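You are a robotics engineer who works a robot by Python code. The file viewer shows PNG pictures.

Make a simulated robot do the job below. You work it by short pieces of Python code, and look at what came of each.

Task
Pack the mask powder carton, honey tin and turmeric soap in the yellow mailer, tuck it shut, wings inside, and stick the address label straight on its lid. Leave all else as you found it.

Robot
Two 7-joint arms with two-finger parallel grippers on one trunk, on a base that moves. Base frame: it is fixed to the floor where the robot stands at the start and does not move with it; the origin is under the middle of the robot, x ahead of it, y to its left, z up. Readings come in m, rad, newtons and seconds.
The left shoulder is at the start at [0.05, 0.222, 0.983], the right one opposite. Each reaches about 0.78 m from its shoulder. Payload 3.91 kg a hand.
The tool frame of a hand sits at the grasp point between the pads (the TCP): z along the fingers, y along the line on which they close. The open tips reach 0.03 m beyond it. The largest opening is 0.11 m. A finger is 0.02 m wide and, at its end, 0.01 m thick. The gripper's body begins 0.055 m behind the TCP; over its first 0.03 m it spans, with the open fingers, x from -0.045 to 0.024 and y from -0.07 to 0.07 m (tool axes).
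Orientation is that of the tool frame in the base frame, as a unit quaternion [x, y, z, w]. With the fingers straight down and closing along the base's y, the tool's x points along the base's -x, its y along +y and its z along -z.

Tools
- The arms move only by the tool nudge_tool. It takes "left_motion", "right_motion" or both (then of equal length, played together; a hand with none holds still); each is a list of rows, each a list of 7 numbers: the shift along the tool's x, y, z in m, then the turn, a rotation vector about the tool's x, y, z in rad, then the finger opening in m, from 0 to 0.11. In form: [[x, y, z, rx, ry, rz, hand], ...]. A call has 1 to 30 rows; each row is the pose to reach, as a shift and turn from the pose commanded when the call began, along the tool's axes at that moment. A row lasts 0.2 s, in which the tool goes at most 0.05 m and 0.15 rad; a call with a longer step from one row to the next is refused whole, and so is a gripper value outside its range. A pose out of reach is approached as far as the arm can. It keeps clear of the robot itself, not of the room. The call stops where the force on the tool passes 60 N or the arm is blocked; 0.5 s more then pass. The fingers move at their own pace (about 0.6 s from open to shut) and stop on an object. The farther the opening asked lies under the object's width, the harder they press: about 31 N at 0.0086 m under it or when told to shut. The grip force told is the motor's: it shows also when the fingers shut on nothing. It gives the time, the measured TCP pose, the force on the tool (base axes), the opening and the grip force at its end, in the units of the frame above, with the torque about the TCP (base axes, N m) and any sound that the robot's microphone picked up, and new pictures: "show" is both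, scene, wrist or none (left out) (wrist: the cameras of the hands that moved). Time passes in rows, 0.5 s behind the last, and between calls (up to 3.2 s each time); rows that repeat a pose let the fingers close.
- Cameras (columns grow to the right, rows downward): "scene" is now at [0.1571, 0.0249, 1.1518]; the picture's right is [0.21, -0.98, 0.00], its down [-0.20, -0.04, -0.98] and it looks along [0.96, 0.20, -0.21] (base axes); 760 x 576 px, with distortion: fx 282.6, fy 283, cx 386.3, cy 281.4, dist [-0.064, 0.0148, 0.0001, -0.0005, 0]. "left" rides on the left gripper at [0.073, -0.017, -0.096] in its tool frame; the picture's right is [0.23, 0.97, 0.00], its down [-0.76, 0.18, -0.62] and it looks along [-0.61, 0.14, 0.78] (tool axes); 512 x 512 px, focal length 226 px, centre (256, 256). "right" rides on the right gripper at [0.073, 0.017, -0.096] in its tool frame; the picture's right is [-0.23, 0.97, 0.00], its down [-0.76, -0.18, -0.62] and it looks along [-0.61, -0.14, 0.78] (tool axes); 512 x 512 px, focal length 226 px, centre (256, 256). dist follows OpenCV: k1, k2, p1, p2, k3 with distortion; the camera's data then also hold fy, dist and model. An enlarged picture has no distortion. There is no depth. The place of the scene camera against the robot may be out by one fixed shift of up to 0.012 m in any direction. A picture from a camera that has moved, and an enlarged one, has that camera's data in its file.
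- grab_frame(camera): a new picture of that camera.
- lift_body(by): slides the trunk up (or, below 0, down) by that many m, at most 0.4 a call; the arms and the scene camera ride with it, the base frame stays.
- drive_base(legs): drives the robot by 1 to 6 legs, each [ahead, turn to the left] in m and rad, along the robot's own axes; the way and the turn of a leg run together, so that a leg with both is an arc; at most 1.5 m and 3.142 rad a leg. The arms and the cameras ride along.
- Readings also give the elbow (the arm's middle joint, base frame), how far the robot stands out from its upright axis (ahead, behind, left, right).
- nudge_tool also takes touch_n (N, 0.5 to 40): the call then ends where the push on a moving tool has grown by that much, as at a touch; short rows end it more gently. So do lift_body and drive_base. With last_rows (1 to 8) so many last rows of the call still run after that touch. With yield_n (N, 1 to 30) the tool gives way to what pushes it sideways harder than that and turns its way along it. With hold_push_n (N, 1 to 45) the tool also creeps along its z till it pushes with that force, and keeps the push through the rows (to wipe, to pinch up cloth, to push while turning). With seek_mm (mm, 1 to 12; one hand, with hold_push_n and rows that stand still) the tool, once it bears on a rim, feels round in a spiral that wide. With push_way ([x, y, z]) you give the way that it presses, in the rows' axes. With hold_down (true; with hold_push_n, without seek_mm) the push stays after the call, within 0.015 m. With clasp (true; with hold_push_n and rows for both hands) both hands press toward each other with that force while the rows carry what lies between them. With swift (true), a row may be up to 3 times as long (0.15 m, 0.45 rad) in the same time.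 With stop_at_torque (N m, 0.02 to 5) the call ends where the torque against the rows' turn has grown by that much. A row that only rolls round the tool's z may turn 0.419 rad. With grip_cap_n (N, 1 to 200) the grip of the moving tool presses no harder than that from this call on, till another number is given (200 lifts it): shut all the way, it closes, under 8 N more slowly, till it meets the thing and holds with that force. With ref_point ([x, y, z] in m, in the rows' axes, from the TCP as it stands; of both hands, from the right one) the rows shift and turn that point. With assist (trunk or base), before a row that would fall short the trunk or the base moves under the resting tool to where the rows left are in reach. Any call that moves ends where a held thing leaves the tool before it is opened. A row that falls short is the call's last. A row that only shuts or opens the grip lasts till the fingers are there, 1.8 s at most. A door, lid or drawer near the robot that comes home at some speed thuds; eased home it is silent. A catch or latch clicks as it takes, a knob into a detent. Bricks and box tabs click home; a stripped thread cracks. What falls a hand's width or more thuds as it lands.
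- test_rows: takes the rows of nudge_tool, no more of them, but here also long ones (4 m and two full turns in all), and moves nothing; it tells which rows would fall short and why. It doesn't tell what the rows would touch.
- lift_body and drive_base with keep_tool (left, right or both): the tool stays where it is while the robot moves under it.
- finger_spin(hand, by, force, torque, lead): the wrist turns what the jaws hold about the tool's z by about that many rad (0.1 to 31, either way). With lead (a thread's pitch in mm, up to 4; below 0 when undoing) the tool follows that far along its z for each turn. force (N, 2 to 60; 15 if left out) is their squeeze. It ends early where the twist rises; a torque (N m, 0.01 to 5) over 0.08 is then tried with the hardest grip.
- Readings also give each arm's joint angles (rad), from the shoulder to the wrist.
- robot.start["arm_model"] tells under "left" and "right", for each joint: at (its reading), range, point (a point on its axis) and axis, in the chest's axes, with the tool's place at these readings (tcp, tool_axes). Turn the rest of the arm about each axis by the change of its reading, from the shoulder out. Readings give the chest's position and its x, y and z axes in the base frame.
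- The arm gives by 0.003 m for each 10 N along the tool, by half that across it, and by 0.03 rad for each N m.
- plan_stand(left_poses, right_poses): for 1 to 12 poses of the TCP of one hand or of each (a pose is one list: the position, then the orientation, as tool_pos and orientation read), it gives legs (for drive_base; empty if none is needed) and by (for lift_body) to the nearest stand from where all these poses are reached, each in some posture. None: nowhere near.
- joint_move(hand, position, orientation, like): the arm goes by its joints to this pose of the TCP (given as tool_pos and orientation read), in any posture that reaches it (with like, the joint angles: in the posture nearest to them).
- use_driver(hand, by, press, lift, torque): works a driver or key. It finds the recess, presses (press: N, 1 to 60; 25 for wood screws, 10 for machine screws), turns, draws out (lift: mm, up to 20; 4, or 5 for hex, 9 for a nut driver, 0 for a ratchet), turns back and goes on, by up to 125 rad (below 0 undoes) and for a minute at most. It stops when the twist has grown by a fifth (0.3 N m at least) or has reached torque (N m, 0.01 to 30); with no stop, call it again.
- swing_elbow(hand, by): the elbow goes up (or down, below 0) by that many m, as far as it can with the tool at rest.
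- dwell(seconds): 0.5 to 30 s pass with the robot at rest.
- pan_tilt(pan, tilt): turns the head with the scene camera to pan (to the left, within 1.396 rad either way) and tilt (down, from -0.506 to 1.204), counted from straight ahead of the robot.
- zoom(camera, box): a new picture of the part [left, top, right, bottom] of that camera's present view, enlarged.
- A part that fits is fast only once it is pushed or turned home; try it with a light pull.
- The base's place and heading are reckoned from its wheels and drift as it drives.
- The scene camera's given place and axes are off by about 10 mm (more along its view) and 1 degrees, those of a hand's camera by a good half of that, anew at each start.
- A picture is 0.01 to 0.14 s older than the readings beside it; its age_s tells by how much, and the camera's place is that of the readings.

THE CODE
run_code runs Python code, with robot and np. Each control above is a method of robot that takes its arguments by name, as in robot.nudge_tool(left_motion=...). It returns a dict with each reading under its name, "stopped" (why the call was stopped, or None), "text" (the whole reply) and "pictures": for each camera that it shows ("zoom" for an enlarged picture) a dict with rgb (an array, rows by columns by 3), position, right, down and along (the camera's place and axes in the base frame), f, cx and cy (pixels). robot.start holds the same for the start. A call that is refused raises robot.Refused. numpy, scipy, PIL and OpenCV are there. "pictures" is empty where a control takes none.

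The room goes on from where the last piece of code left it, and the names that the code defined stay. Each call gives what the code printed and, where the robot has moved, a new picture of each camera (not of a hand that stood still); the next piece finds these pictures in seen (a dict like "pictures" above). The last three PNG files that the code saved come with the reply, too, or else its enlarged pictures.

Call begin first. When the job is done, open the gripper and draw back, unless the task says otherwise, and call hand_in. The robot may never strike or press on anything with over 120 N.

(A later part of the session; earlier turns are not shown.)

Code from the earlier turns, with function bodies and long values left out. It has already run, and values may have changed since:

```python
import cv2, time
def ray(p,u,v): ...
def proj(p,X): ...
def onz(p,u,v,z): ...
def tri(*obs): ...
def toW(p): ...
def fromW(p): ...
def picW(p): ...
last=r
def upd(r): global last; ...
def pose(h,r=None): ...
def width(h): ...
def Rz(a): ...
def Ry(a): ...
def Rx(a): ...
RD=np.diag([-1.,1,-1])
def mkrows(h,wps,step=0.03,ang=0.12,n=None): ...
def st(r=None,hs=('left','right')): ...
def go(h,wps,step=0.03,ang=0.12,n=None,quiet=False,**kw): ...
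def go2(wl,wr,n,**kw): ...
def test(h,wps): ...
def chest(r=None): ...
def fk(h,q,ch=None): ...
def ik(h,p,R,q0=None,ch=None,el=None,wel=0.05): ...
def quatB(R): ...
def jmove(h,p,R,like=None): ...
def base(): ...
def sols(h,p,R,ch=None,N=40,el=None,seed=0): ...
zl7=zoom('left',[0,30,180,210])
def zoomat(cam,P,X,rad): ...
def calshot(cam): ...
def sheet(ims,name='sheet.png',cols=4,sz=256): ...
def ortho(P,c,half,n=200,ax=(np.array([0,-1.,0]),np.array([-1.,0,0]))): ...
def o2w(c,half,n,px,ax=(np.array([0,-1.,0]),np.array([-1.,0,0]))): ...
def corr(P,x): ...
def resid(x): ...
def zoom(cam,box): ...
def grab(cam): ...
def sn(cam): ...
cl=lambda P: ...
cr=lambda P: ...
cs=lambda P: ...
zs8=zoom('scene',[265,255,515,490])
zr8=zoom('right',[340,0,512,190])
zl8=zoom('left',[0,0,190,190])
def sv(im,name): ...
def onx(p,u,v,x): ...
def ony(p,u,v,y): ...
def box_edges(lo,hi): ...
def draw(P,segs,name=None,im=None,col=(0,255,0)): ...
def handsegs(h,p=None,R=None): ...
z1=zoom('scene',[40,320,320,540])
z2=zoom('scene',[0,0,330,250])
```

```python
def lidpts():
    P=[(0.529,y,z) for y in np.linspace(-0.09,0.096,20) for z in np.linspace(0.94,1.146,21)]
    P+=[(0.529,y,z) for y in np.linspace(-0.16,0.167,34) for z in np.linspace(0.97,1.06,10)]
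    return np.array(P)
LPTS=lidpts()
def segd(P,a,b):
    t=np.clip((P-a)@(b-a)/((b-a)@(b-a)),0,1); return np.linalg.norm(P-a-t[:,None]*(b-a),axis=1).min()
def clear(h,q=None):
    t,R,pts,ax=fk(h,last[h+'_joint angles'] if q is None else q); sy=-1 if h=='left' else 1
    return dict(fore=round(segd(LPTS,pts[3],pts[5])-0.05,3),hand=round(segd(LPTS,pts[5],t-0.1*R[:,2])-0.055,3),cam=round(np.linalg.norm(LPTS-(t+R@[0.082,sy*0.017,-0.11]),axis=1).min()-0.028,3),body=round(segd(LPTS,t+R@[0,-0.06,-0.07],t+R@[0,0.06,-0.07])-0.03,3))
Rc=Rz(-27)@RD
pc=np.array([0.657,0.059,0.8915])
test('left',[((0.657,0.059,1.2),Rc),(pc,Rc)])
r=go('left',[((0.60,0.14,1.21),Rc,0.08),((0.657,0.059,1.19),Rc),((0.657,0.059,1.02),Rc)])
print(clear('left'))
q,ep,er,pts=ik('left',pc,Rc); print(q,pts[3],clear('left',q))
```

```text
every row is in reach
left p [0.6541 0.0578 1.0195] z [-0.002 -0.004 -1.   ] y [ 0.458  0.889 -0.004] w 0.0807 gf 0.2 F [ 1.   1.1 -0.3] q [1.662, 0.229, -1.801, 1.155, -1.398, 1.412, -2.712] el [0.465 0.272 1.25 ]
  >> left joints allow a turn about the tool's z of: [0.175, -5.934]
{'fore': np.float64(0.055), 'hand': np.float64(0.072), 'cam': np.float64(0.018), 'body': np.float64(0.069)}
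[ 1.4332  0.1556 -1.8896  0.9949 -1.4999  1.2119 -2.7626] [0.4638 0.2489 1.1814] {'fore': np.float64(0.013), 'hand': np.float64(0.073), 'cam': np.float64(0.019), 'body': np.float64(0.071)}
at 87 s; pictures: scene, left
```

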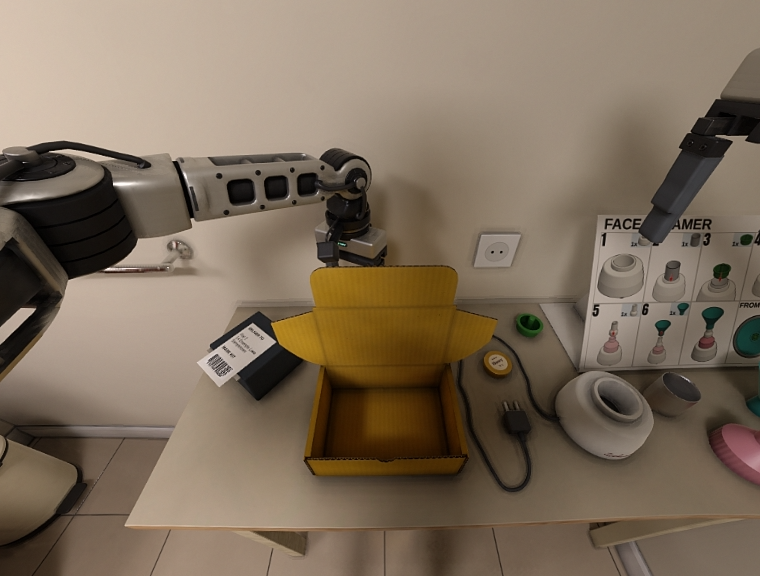

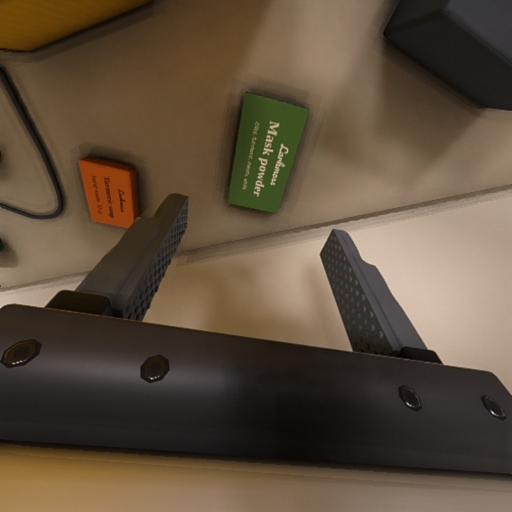

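```python
P=sn('left')
cs_=np.array([onz(P,*uv,0.874) for uv in((244,93),(309,108),(276,212),(228,204))]); print(cs_,cs_.mean(0))
d=(cs_[2]+cs_[3]-cs_[0]-cs_[1])/2; a=np.degrees(np.arctan2(d[1],d[0])); print(a)
pc=cs_.mean(0)+0.005*d/np.linalg.norm(d); pc[2]=0.8915; Rc=Rz(a)@RD
r=go('left',[((pc[0],pc[1],0.94),Rc)],step=0.02); print(clear('left'))
r=go('left',[(pc,Rc)],step=0.005,touch_n=4); print(clear('left'))
```

```text
[[0.597  0.0555 0.874 ]
 [0.6198 0.1064 0.874 ]
 [0.7091 0.0617 0.874 ]
 [0.6878 0.0125 0.874 ]] [0.6534 0.059  0.874 ]
-25.95696808170771
left p [0.6592 0.0564 0.9406] z [ 0.004 -0.002 -1.   ] y [0.433 0.901 0.   ] w 0.0807 gf 0.1 F [-0.1  0.3  0. ] q [1.518, 0.185, -1.852, 1.068, -1.475, 1.286, -2.712] el [0.467 0.258 1.208]
  >> left joints allow a turn about the tool's z of: [0.175, -5.76]
{'fore': np.float64(0.018), 'hand': np.float64(0.074), 'cam': np.float64(0.02), 'body': np.float64(0.074)}
left p [0.659  0.0576 0.8923] z [-0.002  0.005 -1.   ] y [0.44  0.898 0.004] w 0.0807 gf 0.1 F [-0.4  0.1 -0.3] q [1.424, 0.141, -1.876, 0.969, -1.508, 1.223, -2.754] el [0.464 0.244 1.178]
  >> left joints allow a turn about the tool's z of: [0.175, -5.76]
{'fore': np.float64(0.012), 'hand': np.float64(0.075), 'cam': np.float64(0.021), 'body': np.float64(0.074)}
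at 91 s; pictures: scene, left
```

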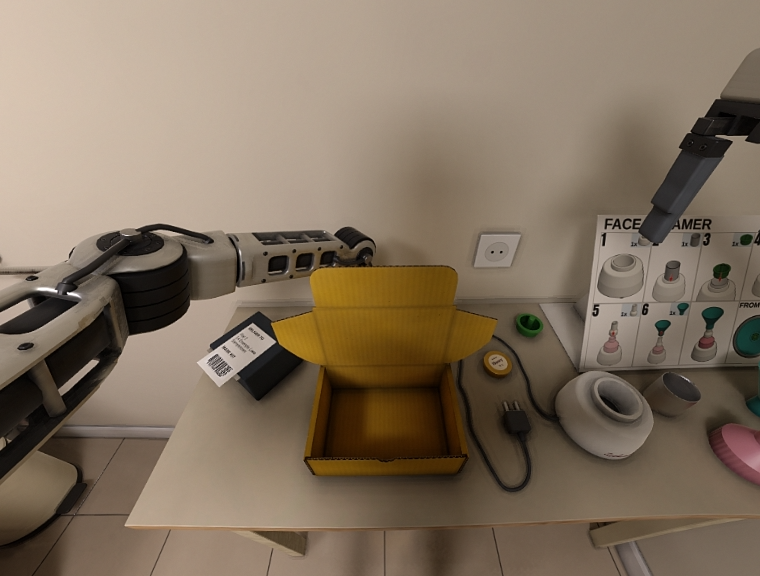

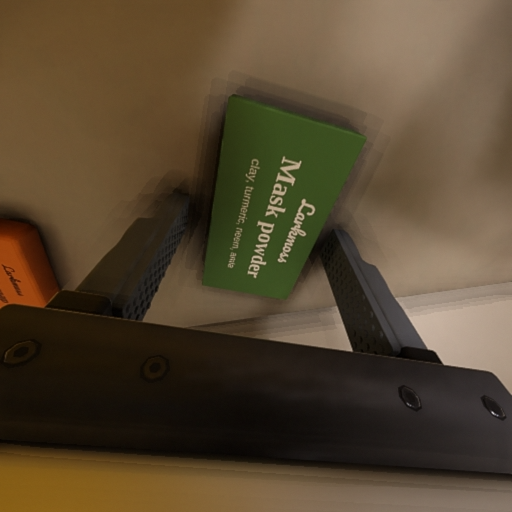

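```python
r=go('left',[(pc,Rc,0.0)],n=[6],grip_cap_n=14)
r=go('left',[((pc[0],pc[1],0.95),Rc)],step=0.015)
P=grab('left'); sv(P['rgb'],'a.png')
r=go('left',[((pc[0],pc[1],1.21),Rc)],step=0.025)
```

```text
left p [0.656  0.0568 0.8897] z [-0.002 -0.004 -1.   ] y [ 0.44   0.898 -0.004] w 0.0556 gf 11.9 F [-0.5 -0.1  0.6] q [1.422, 0.147, -1.876, 0.981, -1.51, 1.216, -2.749] el [0.465 0.247 1.179]
  >> left joints allow a turn about the tool's z of: [0.175, -5.76]
STOPPED: stopped in row 5 (left hand): the held thing left the tool; the commanded pose is now the measured one
left p [0.6605 0.0579 0.9514] z [ 0.004  0.    -1.   ] y [0.431 0.902 0.002] w 0.0298 gf 0.0 F [-0.4 -0.6  1.1] q [1.552, 0.19, -1.868, 1.082, -1.445, 1.293, -2.709] el [0.466 0.261 1.217]
  >> left joints allow a turn about the tool's z of: [0.175, -5.76] | stopped in row 5 (left hand): the held thing left the tool; the commanded pose is now the measured one
left p [0.6573 0.0572 1.2104] z [-0.002 -0.004 -1.   ] y [ 0.439  0.899 -0.004] w 0.0002 gf 0.1 F [-0.4  0.9 -0.4] q [1.948, 0.15, -1.651, 0.932, -1.251, 1.77, -2.796] el [0.446 0.248 1.332]
  >> left joints allow a turn about the tool's z of: [0.175, -6.109]
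at 97 s; pictures: scene, left, a.png
```

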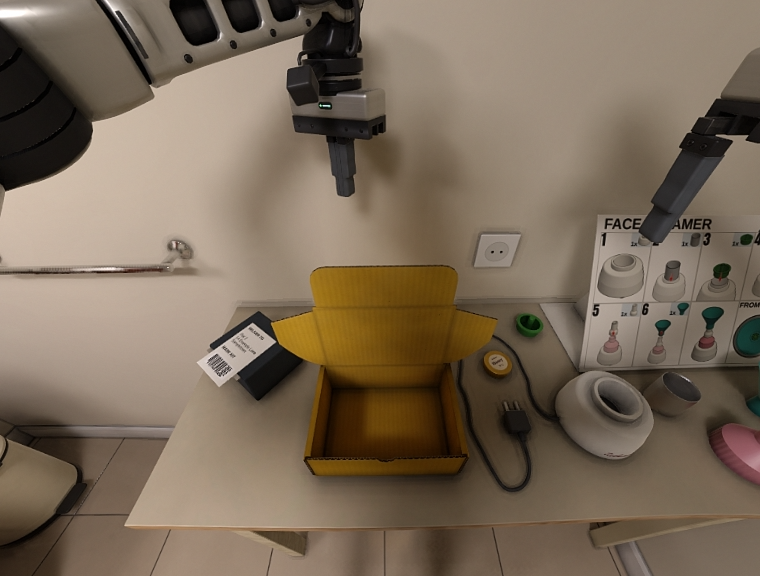

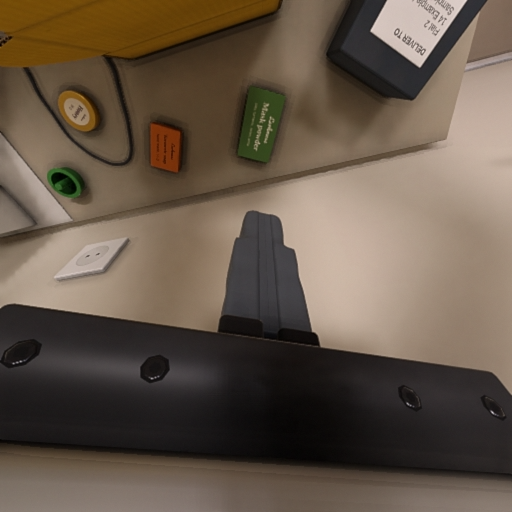

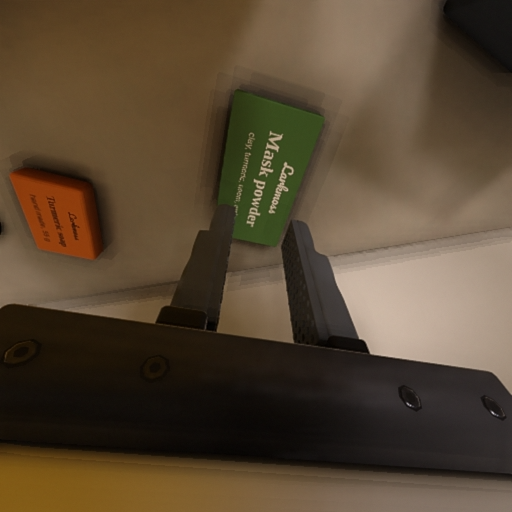

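```python
r=go('left',[((pc[0],pc[1],0.92),Rc,0.0)],step=0.025)
r=go('left',[((pc[0],pc[1],0.89),Rc,0.0)],step=0.002,touch_n=5)
r=go('left',[((pc[0],pc[1],0.925),Rc,0.0),((0.675,0.125,0.925),Rc),((0.675,0.125,0.90),Rc)],step=0.02)
r=go('left',[((0.675,0.125,0.865),Rc,0.0)],step=0.002,touch_n=5)
r=go('left',[((0.675,0.125,0.94),Rc,0.0),((pc[0],pc[1],0.94),Rc,0.08)],step=0.02)
```

```text
left p [0.6571 0.0587 0.9192] z [-0.002 -0.004 -1.   ] y [ 0.439  0.899 -0.004] w 0.0002 gf 0.2 F [ 0.5 -0.4  0.4] q [1.48, 0.173, -1.88, 1.035, -1.478, 1.244, -2.733] el [0.468 0.252 1.199]
  >> left joints allow a turn about the tool's z of: [0.175, -5.76]
STOPPED: stopped in row 10 (left hand): the force on the tool changed by as much as was asked; the commanded pose now lies on the row's line, as far along as the tool got
left p [0.6581 0.0553 0.9056] z [-0.     0.004 -1.   ] y [0.439 0.899 0.004] w 0.0002 gf 0.1 F [-0.6  0.2  0.1] q [1.454, 0.147, -1.887, 0.995, -1.489, 1.234, -2.742] el [0.463 0.246 1.191]
  >> left joints allow a turn about the tool's z of: [0.175, -5.76] | stopped in row 10 (left hand): the force on the tool changed by as much as was asked; the commanded pose now lies on the row's line, as far along as the tool got
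left p [0.6735 0.127  0.899 ] z [-0.003 -0.001 -1.   ] y [ 0.44   0.898 -0.002] w 0.0002 gf 0.1 F [-0.3  0.4  0. ] q [1.44, 0.291, -1.874, 0.998, -1.487, 1.216, -2.885] el [0.46  0.29  1.188]
  >> left joints allow a turn about the tool's z of: [0.0, -5.934]
STOPPED: stopped in row 9 (left hand): the force on the tool changed by as much as was asked; the commanded pose now lies on the row's line, as far along as the tool got
left p [0.6745 0.1246 0.8899] z [-0.001 -0.002 -1.   ] y [ 0.44   0.898 -0.002] w 0.0002 gf 0.1 F [-1.  -0.5 -0.1] q [1.421, 0.276, -1.874, 0.97, -1.492, 1.204, -2.894] el [0.459 0.285 1.183]
  >> left joints allow a turn about the tool's z of: [0.0, -5.934] | stopped in row 9 (left hand): the force on the tool changed by as much as was asked; the commanded pose now lies on the row's line, as far along as the tool got
left p [0.6585 0.0575 0.9386] z [ 0.004 -0.002 -1.   ] y [0.431 0.902 0.   ] w 0.0797 gf 0.2 F [-0.4  0.1  0.8] q [1.506, 0.183, -1.843, 1.059, -1.489, 1.29, -2.71] el [0.463 0.258 1.206]
  >> left joints allow a turn about the tool's z of: [0.175, -5.76]
at 108 s; pictures: scene, left
```

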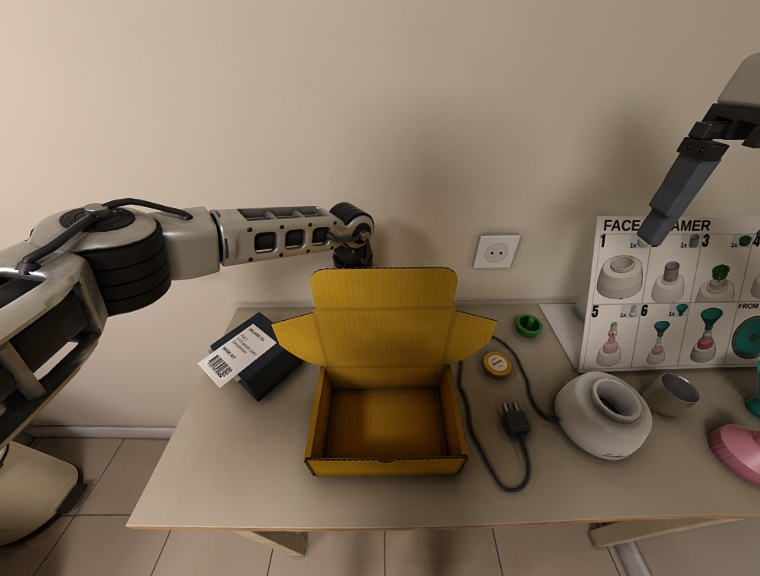

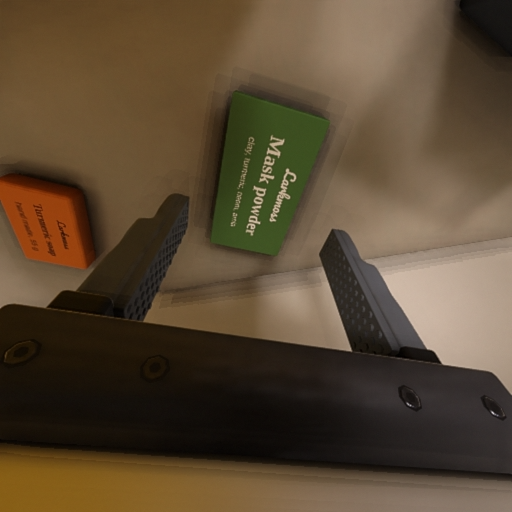

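```python
P=sn('left')
cs_=np.array([onz(P,*uv,0.874) for uv in((232,92),(329,121),(277,255),(212,242))]); print(cs_,cs_.mean(0))
d=(cs_[2]+cs_[3]-cs_[0]-cs_[1])/2; a=np.degrees(np.arctan2(d[1],d[0])); print(a)
pc=cs_.mean(0); pc[2]=0.889; Rc=Rz(a)@RD
r=go('left',[((pc[0],pc[1],0.90),Rc)],step=0.015)
r=go('left',[((pc[0],pc[1],0.884),Rc)],step=0.002,touch_n=4)
p,R=pose('left')
r=go('left',[(p,R,0.0)],n=[8],grip_cap_n=24)
za=zoom('left',[150,90,380,320])
p,R=pose('left')
r=go('left',[(p+[0,0,0.01],R)],step=0.0025)
zb=zoom('left',[150,90,380,320])
```

```text
[[0.5971 0.0552 0.874 ]
 [0.6211 0.1054 0.874 ]
 [0.7102 0.0625 0.874 ]
 [0.6871 0.0138 0.874 ]] [0.6539 0.0592 0.874 ]
-25.21451878831369
left p [0.6544 0.0607 0.901 ] z [ 0.004 -0.002 -1.   ] y [0.431 0.902 0.   ] w 0.0797 gf 0.1 F [ 1.2 -0.4  0. ] q [1.436, 0.175, -1.868, 1.031, -1.522, 1.227, -2.716] el [0.462 0.253 1.187]
  >> left joints allow a turn about the tool's z of: [0.175, -5.76]
STOPPED: stopped in row 8 (left hand): the force on the tool changed by as much as was asked; the commanded pose now lies on the row's line, as far along as the tool got
left p [0.6552 0.0581 0.8901] z [-0.002  0.001 -1.   ] y [ 0.424  0.906 -0.   ] w 0.0797 gf 0.0 F [-0.2  0.6  0.1] q [1.414, 0.155, -1.869, 0.995, -1.525, 1.216, -2.724] el [0.462 0.249 1.179]
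  >> left joints allow a turn about the tool's z of: [0.175, -5.76] | stopped in row 8 (left hand): the force on the tool changed by as much as was asked; the commanded pose now lies on the row's line, as far along as the tool got
left p [0.655  0.058  0.8902] z [-0.002  0.001 -1.   ] y [ 0.424  0.906 -0.   ] w 0.0552 gf 21.4 F [-0.1 -0.5 -0.7] q [1.414, 0.157, -1.869, 0.995, -1.524, 1.218, -2.724] el [0.465 0.249 1.178]
  >> left joints allow a turn about the tool's z of: [0.175, -5.76]
left p [0.6531 0.0586 0.9004] z [-0.002  0.001 -1.   ] y [ 0.424  0.906 -0.   ] w 0.0552 gf 21.7 F [-0.5 -0.  -1.1] q [1.433, 0.169, -1.864, 1.025, -1.52, 1.232, -2.71] el [0.463 0.252 1.181]
  >> left joints allow a turn about the tool's z of: [0.175, -5.76]
at 115 s; pictures: scene, left, 200_zoom.png, 202_zoom.png
```

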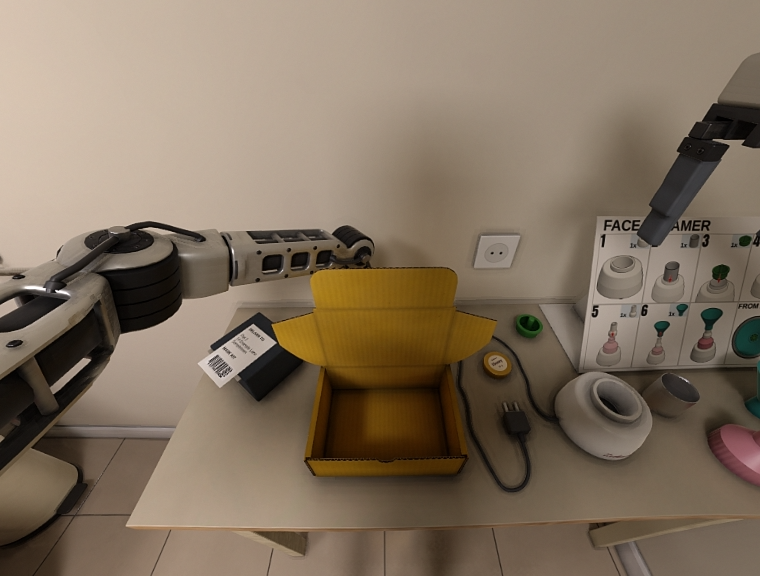

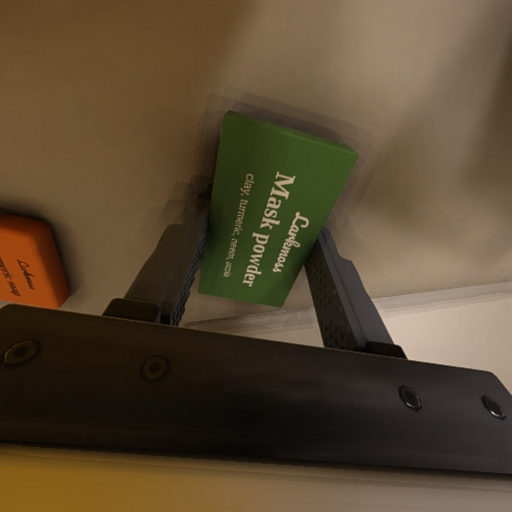

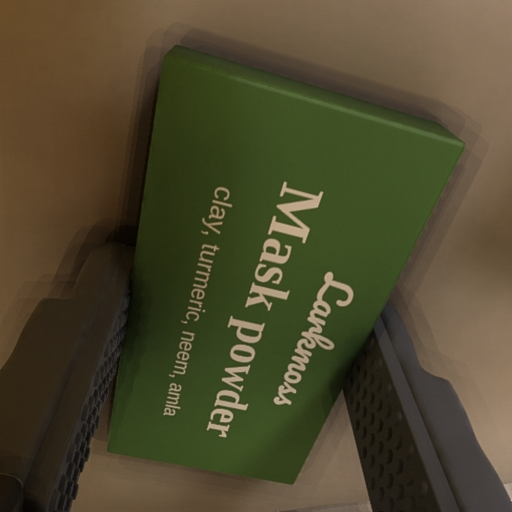

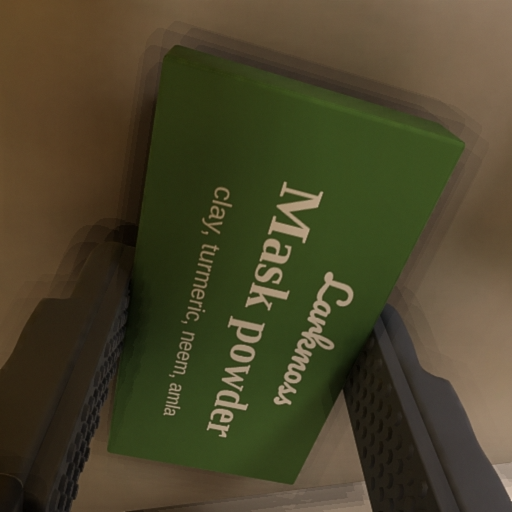

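```python
p,R=pose('left')
ims=[]
for zt,stp in((0.93,0.005),(1.0,0.008),(1.21,0.012)):
    r=go('left',[((0.655,0.058,zt),Rc)],step=stp)
    zc=zoom('left',[150,90,380,320]); ims.append(zc['rgb'])
    if r['stopped']: break
sheet(ims,cols=3,sz=340)
```

```text
left p [0.6555 0.0574 0.9299] z [-0.002  0.001 -1.   ] y [ 0.424  0.906 -0.   ] w 0.0552 gf 21.6 F [-0.5 -0.2 -0.4] q [1.485, 0.183, -1.843, 1.058, -1.501, 1.279, -2.702] el [0.466 0.256 1.199]
  >> left joints allow a turn about the tool's z of: [0.175, -5.76]
left p [0.6557 0.0571 0.9989] z [-0.002  0.001 -1.   ] y [ 0.424  0.906 -0.   ] w 0.0552 gf 21.5 F [ 0.2  0.7 -0.1] q [1.606, 0.223, -1.787, 1.14, -1.449, 1.396, -2.676] el [0.466 0.27  1.236]
  >> left joints allow a turn about the tool's z of: [0.175, -5.76]
left p [0.6548 0.0588 1.2112] z [ 0.004  0.    -1.   ] y [0.431 0.902 0.002] w 0.0551 gf 21.7 F [ 0.5 -0.1 -0.4] q [1.948, 0.162, -1.649, 0.958, -1.258, 1.766, -2.773] el [0.445 0.253 1.336]
  >> left joints allow a turn about the tool's z of: [0.175, -5.934]
at 123 s; pictures: scene, left, sheet.png
```

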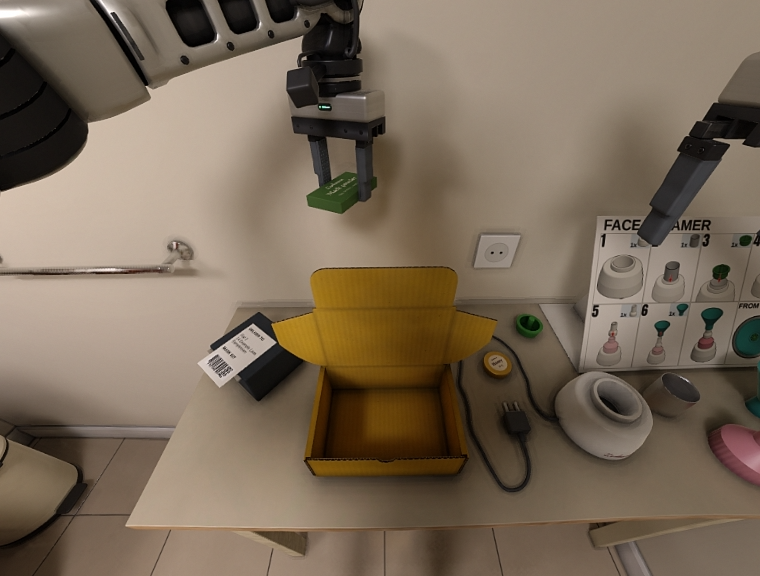

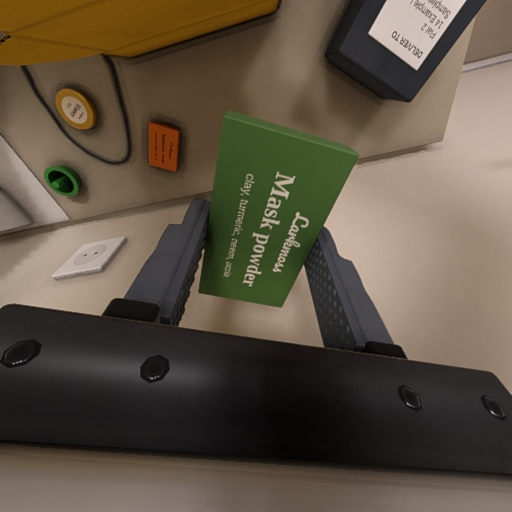

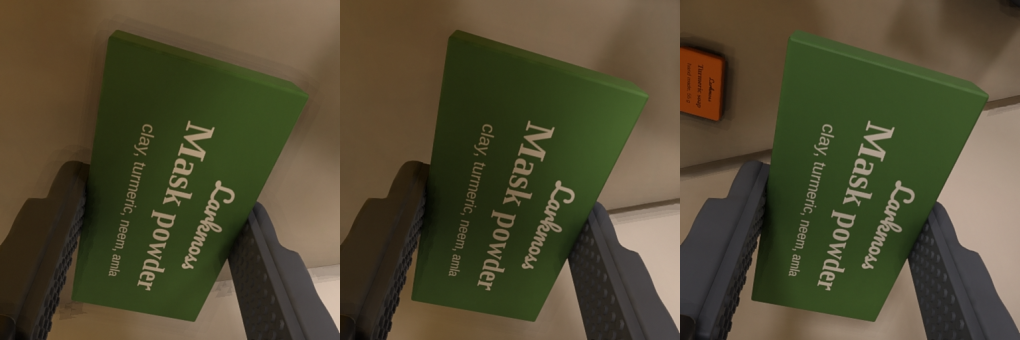

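```python
test('left',[((0.44,0.10,1.21),RD),((0.455,0.041,1.05),RD),((0.464,0.041,0.892),RD)])
r=go('left',[((0.44,0.10,1.21),RD),((0.45,0.041,1.05),RD)],step=0.015)
r=go('left',[((0.463,0.041,0.96),RD)],step=0.015); print(clear('left'))
```

```text
every row is in reach
left p [0.4496 0.0406 1.0501] z [ 0.  0. -1.] y [-0.004  1.     0.   ] w 0.0551 gf 21.7 F [ 0.2  0.2 -1.1] q [1.843, 0.408, -1.813, 2.075, -1.412, 1.337, -1.518] el [0.445 0.322 1.301]
  >> left joints allow a turn about the tool's z of: [1.396, -5.236]
left p [0.4637 0.0395 0.9586] z [ 0.  0. -1.] y [-0.004  1.     0.   ] w 0.0551 gf 21.0 F [ 0.4  0.3 -0.2] q [1.67, 0.361, -1.965, 1.981, -1.63, 1.204, -1.524] el [0.456 0.309 1.252]
  >> left joints allow a turn about the tool's z of: [1.396, -4.538]
{'fore': np.float64(0.016), 'hand': np.float64(0.011), 'cam': np.float64(0.12), 'body': np.float64(0.035)}
at 131 s; pictures: scene, left
```

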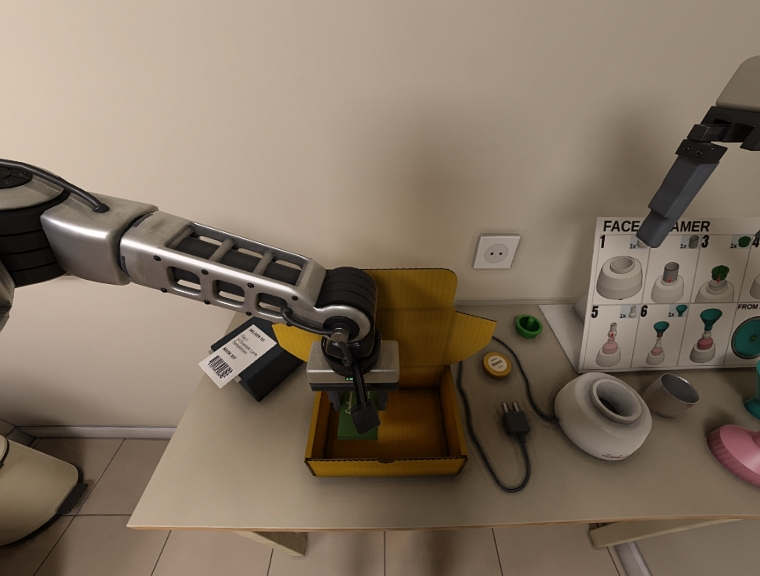

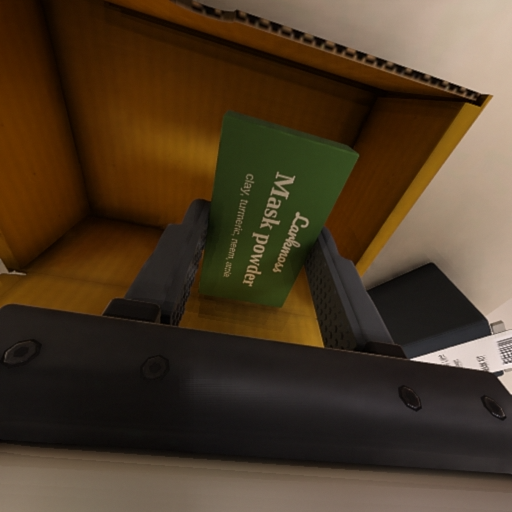

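```python
r=go('left',[((0.463,0.041,0.905),RD)],step=0.008,touch_n=5)
r=go('left',[((0.463,0.041,0.886),RD)],step=0.002,touch_n=4)
p,R=pose('left')
if p[2]<0.9:
    r=go('left',[(p,R,0.066)],n=[4])
    r=go('left',[((0.46,0.041,0.99),RD)],step=0.02)
    Pa=grab('left'); sv(Pa['rgb'],'a.png')
    r=go('left',[((0.42,0.08,1.05),RD),((0.40,0.30,1.12),RD)])
```

```text
left p [0.4623 0.0432 0.9057] z [ 0.002 -0.    -1.   ] y [ 0.006  1.    -0.   ] w 0.0551 gf 21.6 F [ 0.3 -0.  -1. ] q [1.562, 0.335, -2.04, 1.92, -1.754, 1.133, -1.517] el [0.455 0.303 1.22 ]
  >> left joints allow a turn about the tool's z of: [1.396, -4.887]
STOPPED: stopped in row 9 (left hand): the force on the tool changed by as much as was asked; the commanded pose now lies on the row's line, as far along as the tool got
left p [0.4629 0.0405 0.8924] z [ 0.  0. -1.] y [0.006 1.    0.   ] w 0.0551 gf 21.5 F [-0.7  0.2  0.4] q [1.545, 0.314, -2.066, 1.89, -1.766, 1.103, -1.517] el [0.459 0.296 1.215]
  >> left joints allow a turn about the tool's z of: [1.396, -5.061] | stopped in row 9 (left hand): the force on the tool changed by as much as was asked; the commanded pose now lies on the row's line, as far along as the tool got
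left p [0.4628 0.0407 0.8925] z [-0.003 -0.004 -1.   ] y [-0.002  1.    -0.004] w 0.0662 gf 0.1 F [ 0.4 -0.4 -0.3] q [1.545, 0.314, -2.065, 1.89, -1.766, 1.103, -1.508] el [0.459 0.296 1.215]
  >> left joints allow a turn about the tool's z of: [1.396, -5.061]
left p [0.4591 0.0409 0.9897] z [-0.001  0.006 -1.   ] y [0.006 1.    0.006] w 0.0662 gf 0.1 F [ 0.1 -0.5  0. ] q [1.73, 0.379, -1.916, 2.019, -1.559, 1.257, -1.531] el [0.451 0.315 1.272]
  >> left joints allow a turn about the tool's z of: [1.396, -4.538]
left p [0.3997 0.3011 1.1203] z [-0.001 -0.004 -1.   ] y [-0.     1.    -0.004] w 0.0662 gf 0.0 F [-0.4  0.8  0.5] q [2.086, 1.473, -1.766, 2.381, -1.302, 1.749, -2.211] el [0.215 0.513 1.253]
  >> left joints allow a turn about the tool's z of: [0.698, -5.061]
at 141 s; pictures: scene, left, a.png
```

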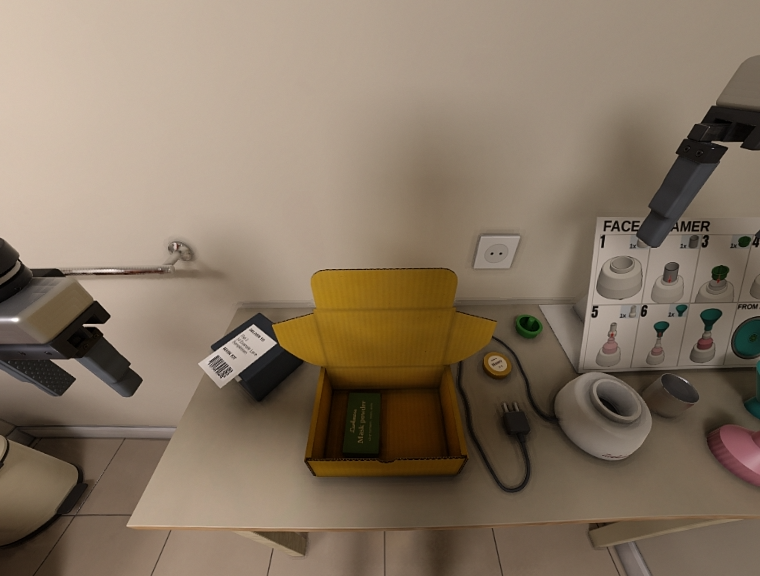

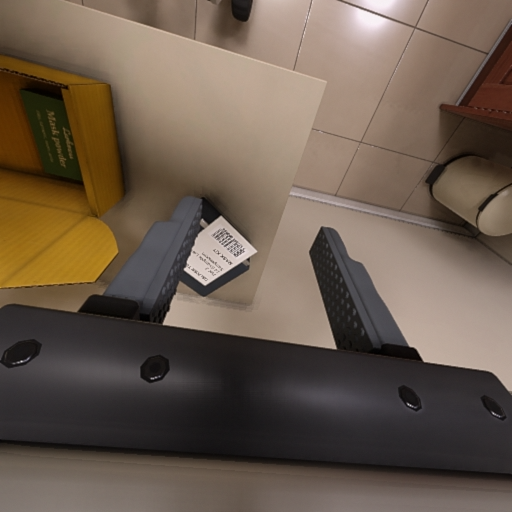

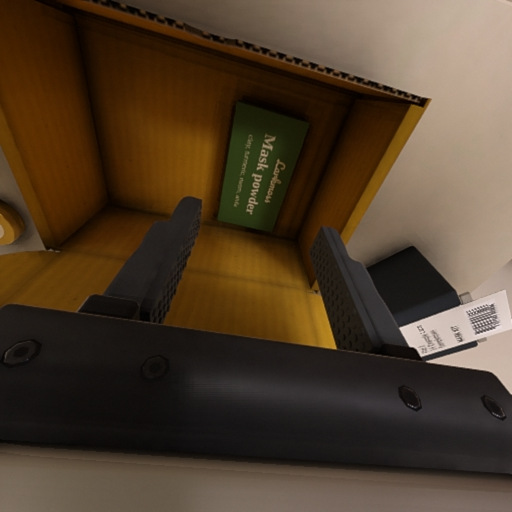

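```python
Rt1=Rz(90)@Ry(-15)@RD; Rt2=Ry(-15)@RD
print(Rt1,Rt2)
pt=np.array([0.5686,-0.2176,0.866])-0.026*Rt1[:,2]; print(pt)
o=sols('right',pt,Rt1,el=np.array([0.35,-0.45,1.2]),N=25); print()
o=sols('right',np.array([0.492,-0.03,0.869])-0.026*Rt2[:,2],Rt2,el=np.array([0.35,-0.45,1.2]),N=25); print()
o=sols('right',pt+[0,-0.03,0.25],Rt1,el=np.array([0.35,-0.45,1.25]),N=25); print()
o=sols('right',(0.648,-0.108,0.889),Rz(-28)@RD,el=np.array([0.45,-0.35,1.2]),N=25)
st()
```

```text
[[-0.     -1.      0.    ]
 [-0.9659  0.      0.2588]
 [-0.2588  0.     -0.9659]] [[-0.9659  0.      0.2588]
 [ 0.      1.      0.    ]
 [-0.2588  0.     -0.9659]]
[ 0.5686 -0.2243  0.8911]
[ 0.99  0.89 -1.3   1.62  1.42 -1.24 -0.92] [ 0.341 -0.443  1.129] 0.77
[ 0.82  0.85 -1.05  1.62 -1.83  1.36  2.2 ] [ 0.33  -0.435  1.099] 0.65
[ 0.72  0.8  -0.89  1.62  1.24 -1.44 -0.97] [ 0.323 -0.426  1.078] 0.56
[ 1.83 -0.38  2.55  1.62 -1.7  -0.94 -2.68] [ 0.446 -0.124  1.289] 0.02
[ 1.83 -0.38  2.55  1.62  1.44  0.94  0.47] [ 0.446 -0.125  1.289] 0.02
[ 1.83  0.66 -2.55  1.62 -0.99  0.61  2.06] [ 0.407 -0.398  1.279] 0.02

[ 1.48  0.29 -2.03  1.94  1.02 -1.22  1.83] [ 0.458 -0.292  1.197] 0.54
[ 1.16  0.38 -1.7   1.94 -2.29  1.47 -1.51] [ 0.429 -0.316  1.119] 0.53
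[ 1.08  0.39 -1.61  1.94  0.8  -1.53  1.58] [ 0.419 -0.317  1.1  ] 0.48
[ 1.58  0.23 -2.14  1.94 -2.07  1.11 -1.24] [ 0.463 -0.276  1.227] 0.42
[ 0.83  0.37 -1.36  1.94  0.64 -1.69  1.41] [ 0.383 -0.312  1.046] 0.32

[-0.77  2.26  0.76  1.7   2.26 -1.25 -1.05] [ 0.32  -0.443  1.367] 0.3
[ 2.34  0.9  -2.34  1.7  -0.9   1.27  2.1 ] [ 0.32  -0.446  1.362] 0.23
[ 1.29  0.92 -0.88  1.7   1.66 -1.88 -0.8 ] [ 0.358 -0.45   1.193] 0.13
[ 1.26  0.9  -0.82  1.7  -1.51  1.91  2.34] [ 0.36  -0.447  1.186] 0.1
[-0.58  2.48  0.39  1.7  -0.57  1.08  1.87] [ 0.315 -0.4    1.424] 0.09
[-1.11  2.14  1.25  1.7  -1.11  1.46  2.22] [ 0.329 -0.464  1.306] 0.04
[-1.13  2.13  1.28  1.7   2.02 -1.47 -0.91] [ 0.33  -0.465  1.303] 0.02
[ 2.47 -0.31  2.55  1.7   0.88  1.25  0.78] [ 0.362 -0.144  1.448] 0.02
[ 2.47 -0.31  2.55  1.7  -2.26 -1.25 -2.36] [ 0.362 -0.144  1.448] 0.02

[ 1.29  0.33 -1.64  1.13 -1.75  1.32 -1.82] [ 0.446 -0.301  1.154] 0.69
[ 1.46  0.29 -1.95  1.13  1.65 -1.15  1.33] [ 0.457 -0.292  1.194] 0.61
[ 1.18  0.33 -1.43  1.13  1.23 -1.43  1.29] [ 0.437 -0.3    1.127] 0.58
[ 1.49  0.28 -2.01  1.13 -1.44  1.12 -1.81] [ 0.459 -0.288  1.202] 0.55
[ 1.06  0.3  -1.2   1.13 -2.1   1.54 -1.9 ] [ 0.426 -0.292  1.098] 0.47
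[ 1.03  0.28 -1.14  1.13  0.99 -1.57  1.22] [ 0.423 -0.289  1.091] 0.44
[ 0.91  0.21 -0.88  1.13  0.77 -1.68  1.13] [ 0.409 -0.269  1.062] 0.33
[ 1.63  0.19 -2.3   1.13  1.99 -0.96  1.27] [ 0.465 -0.265  1.238] 0.26
[ 0.69 -0.31  0.08  1.13  2.84  1.82 -2.59] [ 0.365 -0.133  1.027] 0.02
left p [0.3997 0.3011 1.1203] z [-0.001 -0.004 -1.   ] y [-0.     1.    -0.004] w 0.0662 gf 0.0 F [-0.4  0.8  0.5] q [2.086, 1.473, -1.766, 2.381, -1.302, 1.749, -2.211] el [0.215 0.513 1.253]
right p [ 0.469 -0.3    1.251] z [-0.    -0.002 -1.   ] y [ 0.002  1.    -0.002] w 0.1101 gf 0.0 F [-0.3  0.4  0.9] q [2.36, 1.127, -1.794, 1.897, -1.086, 1.927, -2.323] el [ 0.273 -0.484  1.331]
  >> left joints allow a turn about the tool's z of: [0.698, -5.061]
at 141 s; pictures: none, as the robot has not moved
```

```python
q,ep,er,pts=ik('right',np.array([0.49,-0.27,1.22]),Rt1,[1.9,0.9,-1.6,1.7,1.9,-1.6,-0.9]); print(q,ep,pts[3])
r=jmove('right',(0.49,-0.27,1.22),Rt1,like=q)
r=go('right',[((0.5686,-0.232,1.10),Rt1,0.076),((0.5686,-0.232,0.98),Rt1,0.076)]); print(clear('right'))
```

```text
[ 2.0232  1.1837 -1.5285  1.8928  2.0849 -1.7587 -0.7447] 2.0855997250746458e-06 [ 0.2865 -0.4909  1.2917]
right p [ 0.4911 -0.2693  1.2203] z [ 0.     0.262 -0.965] y [-1.  0. -0.] w 0.1101 gf 0.1 F [-0.5  0.1  0.8] q [1.96, 1.183, -1.454, 1.89, 2.072, -1.777, -0.737] el [ 0.29  -0.489  1.286]
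right p [ 0.567  -0.2332  0.9797] z [-0.005  0.252 -0.968] y [-1.    -0.003  0.004] w 0.076 gf 0.1 F [0.7 0.4 0.4] q [1.471, 0.988, -1.681, 1.731, 1.688, -1.222, -0.874] el [ 0.346 -0.461  1.217]
  >> right joints allow a turn about the tool's z of: [3.84, -2.094]
{'fore': np.float64(0.114), 'hand': np.float64(0.052), 'cam': np.float64(0.154), 'body': np.float64(0.061)}
at 149 s; pictures: scene, right
```

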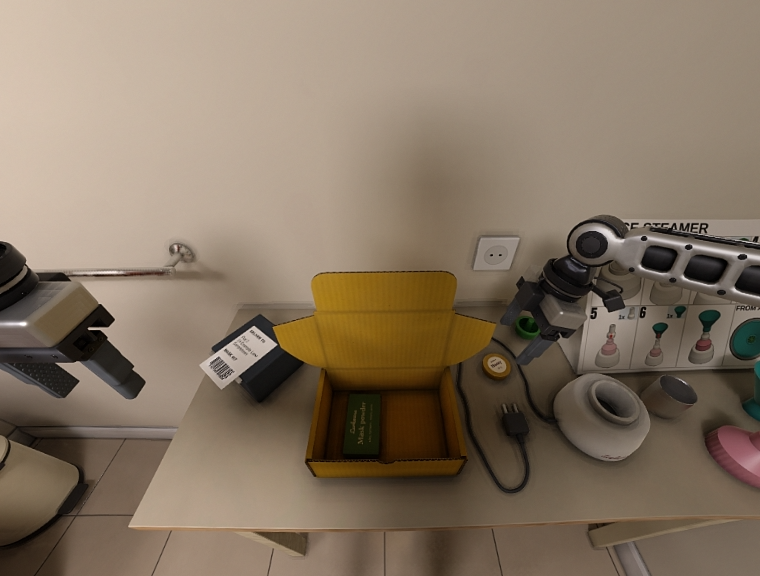

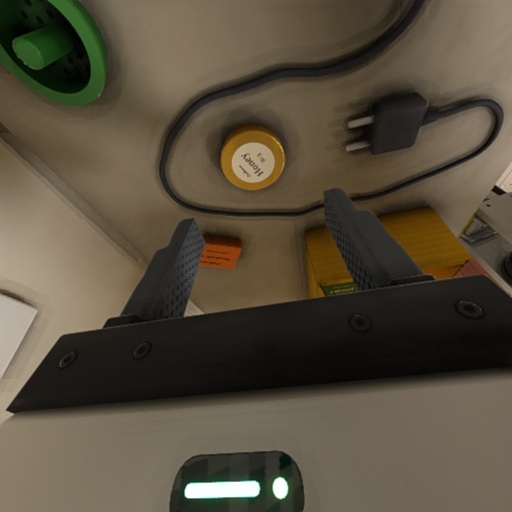

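```python
P=sn('right'); c=onz(P,253,163,0.8745); print(c,onz(P,221,162,0.8745),onz(P,285,161,0.8745), onz(P,370,125,0.87),onz(P,347,148,0.868),onz(P,163,170,0.862))
pt=np.array([c[0],c[1],0.864])-0.028*Rt1[:,2]
r=go('right',[(pt+[0,0,0.014],Rt1)],step=0.012,touch_n=5)
r=go('right',[(pt+[0,0,-0.006],Rt1)],step=0.002,touch_n=4)
p,R=pose('right')
r=go('right',[(p,R,0.0)],n=[8],grip_cap_n=24)
za=zoom('right',[150,90,380,320])
p,R=pose('right')
r=go('right',[(p+[0,0,0.02],R)],step=0.003)
zb=zoom('right',[150,90,380,320])
```

```text
[ 0.5692 -0.216   0.8745] [ 0.595  -0.2234  0.8745] [ 0.5424 -0.2111  0.8745] [ 0.4736 -0.2221  0.87  ] [ 0.4888 -0.206   0.868 ] [ 0.651  -0.2219  0.862 ]
right p [ 0.5703 -0.2228  0.9052] z [ 0.003  0.262 -0.965] y [-1.    -0.001 -0.003] w 0.076 gf 0.0 F [-0.5  0.1 -0.3] q [1.316, 0.915, -1.71, 1.635, 1.6, -1.066, -0.899] el [ 0.358 -0.447  1.184]
  >> right joints allow a turn about the tool's z of: [3.84, -2.094]
STOPPED: stopped in row 10 (right hand): the force on the tool changed by as much as was asked; the commanded pose now lies on the row's line, as far along as the tool got
right p [ 0.5694 -0.223   0.892 ] z [ 0.002  0.263 -0.965] y [-1.    -0.001 -0.002] w 0.076 gf 0.1 F [-0.2 -0.9 -0.2] q [1.286, 0.904, -1.71, 1.614, 1.59, -1.045, -0.911] el [ 0.36  -0.444  1.179]
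  >> right joints allow a turn about the tool's z of: [3.84, -2.094] | stopped in row 10 (right hand): the force on the tool changed by as much as was asked; the commanded pose now lies on the row's line, as far along as the tool got
right p [ 0.5699 -0.2232  0.892 ] z [-0.002  0.263 -0.965] y [-1.     0.003  0.003] w 0.0529 gf 21.8 F [0.1 0.6 0. ] q [1.285, 0.904, -1.71, 1.613, 1.588, -1.045, -0.904] el [ 0.36  -0.444  1.179]
  >> right joints allow a turn about the tool's z of: [3.84, -2.094]
right p [ 0.5698 -0.224   0.9103] z [-0.002  0.263 -0.965] y [-1.     0.003  0.003] w 0.0529 gf 21.0 F [-0.3  0.4 -0.1] q [1.316, 0.922, -1.691, 1.648, 1.599, -1.086, -0.887] el [ 0.36  -0.449  1.188]
  >> right joints allow a turn about the tool's z of: [3.84, -2.094]
at 159 s; pictures: scene, right, 228_zoom.png, 230_zoom.png
```

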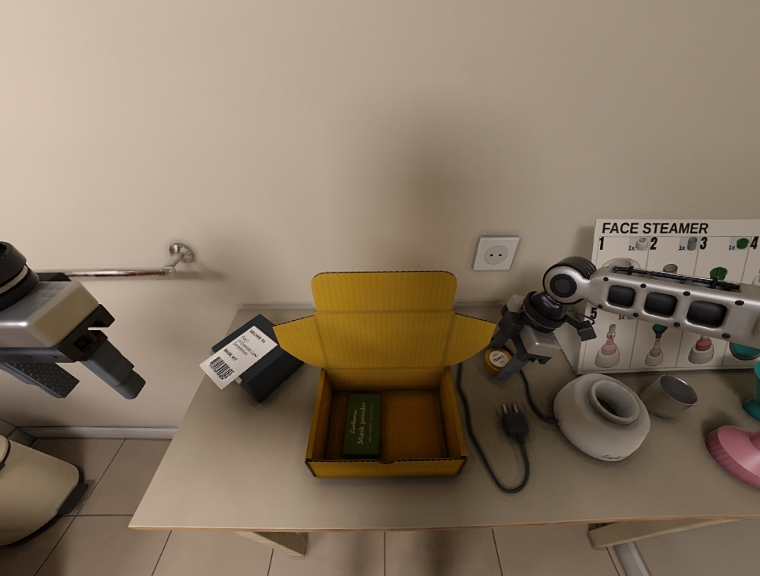

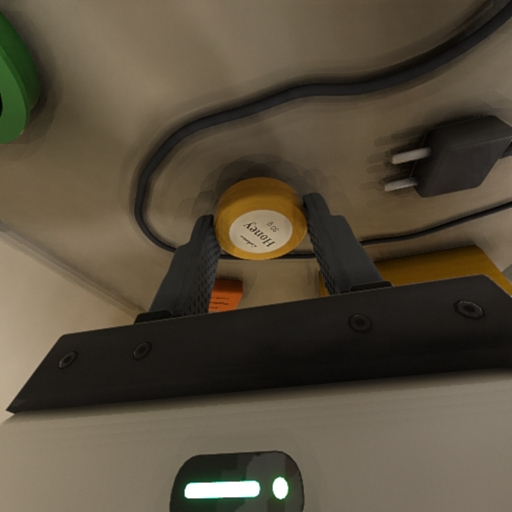

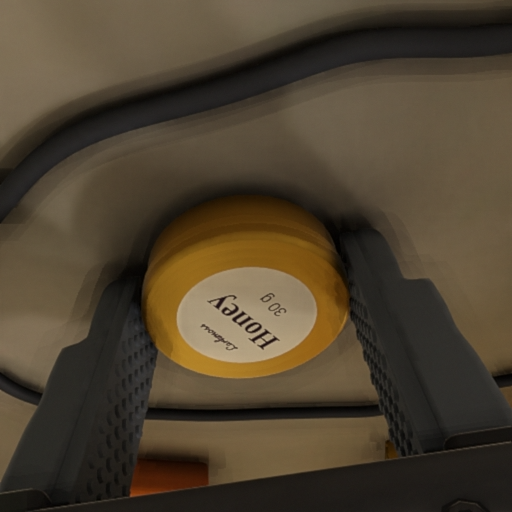

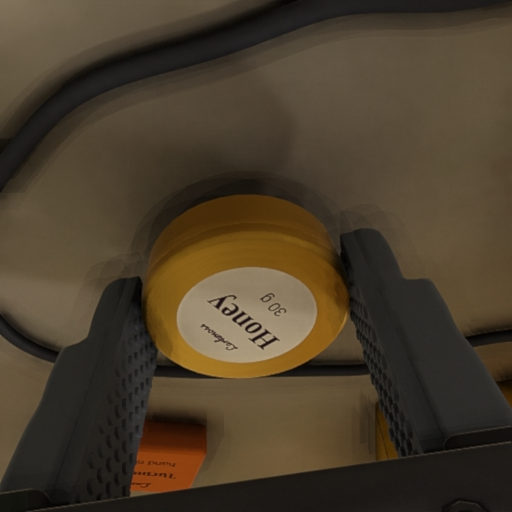

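```python
r=go('right',[((0.5698,-0.235,1.0),Rt1),((0.44,-0.225,1.06),Rt1)],step=0.012)
r=go('right',[((0.43,-0.12,1.05),Rt2),((0.45,-0.034,1.02),Rt2),((0.483,-0.034,0.95),Rt2)],step=0.015,ang=0.1); print(clear('right'))
if not r['stopped']:
    r=go('right',[((0.484,-0.034,0.908),Rt2)],step=0.006,touch_n=5)
    r=go('right',[((0.484,-0.034,0.888),Rt2)],step=0.002,touch_n=4)
```

```text
right p [ 0.4387 -0.2236  1.0618] z [ 0.005  0.256 -0.967] y [-1.     0.001 -0.005] w 0.0529 gf 21.3 F [ 0.  -0.8 -0.4] q [1.541, 1.306, -1.522, 2.311, 1.716, -1.372, -0.581] el [ 0.267 -0.506  1.239]
  >> right joints allow a turn about the tool's z of: [3.491, -2.443]
right p [ 0.4827 -0.0335  0.9483] z [ 0.262  0.002 -0.965] y [-0.001  1.     0.002] w 0.0529 gf 21.7 F [-0.2  0.6 -0.6] q [1.395, 0.389, -1.782, 2.037, 1.033, -1.435, 1.726] el [ 0.446 -0.317  1.187]
  >> right joints allow a turn about the tool's z of: [1.92, -5.061]
{'fore': np.float64(0.042), 'hand': np.float64(0.017), 'cam': np.float64(0.125), 'body': np.float64(0.034)}
right p [ 0.4838 -0.0358  0.9086] z [ 0.262  0.002 -0.965] y [-0.001  1.     0.002] w 0.0529 gf 21.8 F [0.7 0.6 0.6] q [1.318, 0.377, -1.833, 1.972, 0.939, -1.379, 1.721] el [ 0.443 -0.313  1.166]
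  >> right joints allow a turn about the tool's z of: [2.269, -5.061]
STOPPED: stopped in row 10 (right hand): the force on the tool changed by as much as was asked; the commanded pose now lies on the row's line, as far along as the tool got
right p [ 0.4847 -0.0335  0.8947] z [ 0.25  -0.    -0.968] y [0.001 1.    0.   ] w 0.0529 gf 21.6 F [-0.2 -0.6  0.7] q [1.29, 0.37, -1.845, 1.941, 0.92, -1.358, 1.71] el [ 0.439 -0.31   1.153]
  >> right joints allow a turn about the tool's z of: [2.269, -5.061] | stopped in row 10 (right hand): the force on the tool changed by as much as was asked; the commanded pose now lies on the row's line, as far along as the tool got
at 174 s; pictures: scene, right
```

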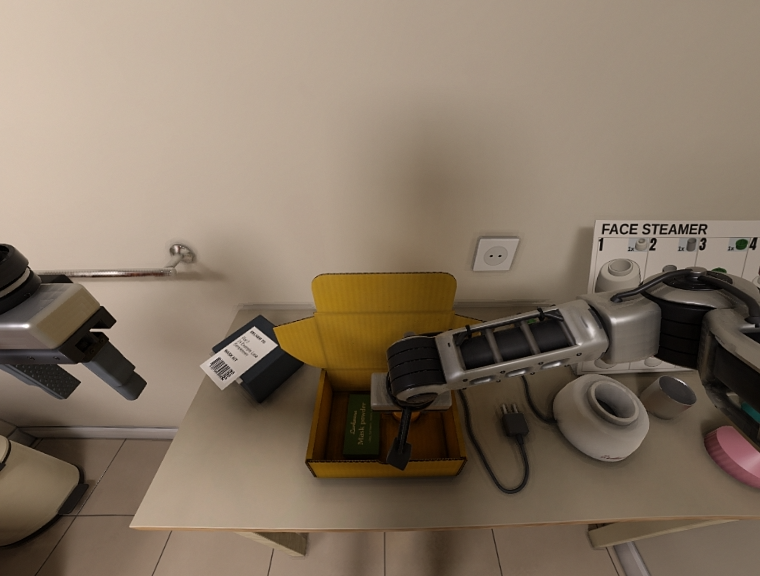

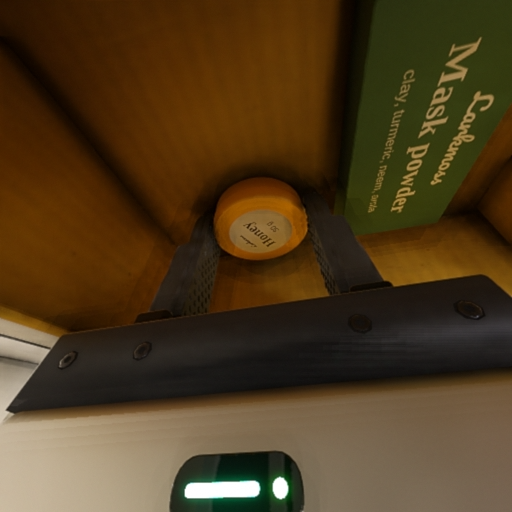

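```python
p,R=pose('right')
r=go('right',[(p,R,0.063)],n=[4])
r=go('right',[((0.475,-0.034,0.96),Rt2),((0.44,-0.04,1.03),Rt2)],step=0.015)
Pa=grab('right'); sv(Pa['rgb'],'a.png')
Rs=Rz(-28)@RD
test('right',[((0.44,-0.2,1.2),RD),((0.60,-0.17,1.2),Rs),((0.65,-0.109,1.19),Rs),((0.65,-0.109,0.89),Rs)])
r=go('right',[((0.43,-0.12,1.1),Rt2),((0.44,-0.2,1.2),RD,0.07),((0.60,-0.17,1.2),Rs),((0.652,-0.11,1.19),Rs)])
zs=zoom('scene',[265,255,515,490])
```

```text
right p [ 0.4847 -0.0336  0.8947] z [ 0.25  -0.    -0.968] y [0.001 1.    0.   ] w 0.0632 gf 0.0 F [ 0.6 -0.6  0.2] q [1.29, 0.37, -1.845, 1.941, 0.92, -1.358, 1.712] el [ 0.439 -0.31   1.153]
  >> right joints allow a turn about the tool's z of: [2.269, -5.061]
right p [ 0.4398 -0.0392  1.0297] z [ 0.259 -0.004 -0.966] y [-0.001  1.    -0.004] w 0.0632 gf 0.0 F [ 0.5  0.1 -0.5] q [1.513, 0.405, -1.611, 2.255, 1.241, -1.63, 1.843] el [ 0.45  -0.321  1.218]
  >> right joints allow a turn about the tool's z of: [1.222, -4.887]
every row is in reach
right p [ 0.6486 -0.111   1.1902] z [-0.001 -0.002 -1.   ] y [ 0.471  0.882 -0.002] w 0.0705 gf 0.1 F [ 0.5 -0.5 -0.2] q [1.847, 0.344, -1.553, 1.15, 1.766, -1.777, 1.318] el [ 0.447 -0.306  1.316]
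  >> right joints allow a turn about the tool's z of: [1.745, -4.189]
at 182 s; pictures: scene, right, a.png
```

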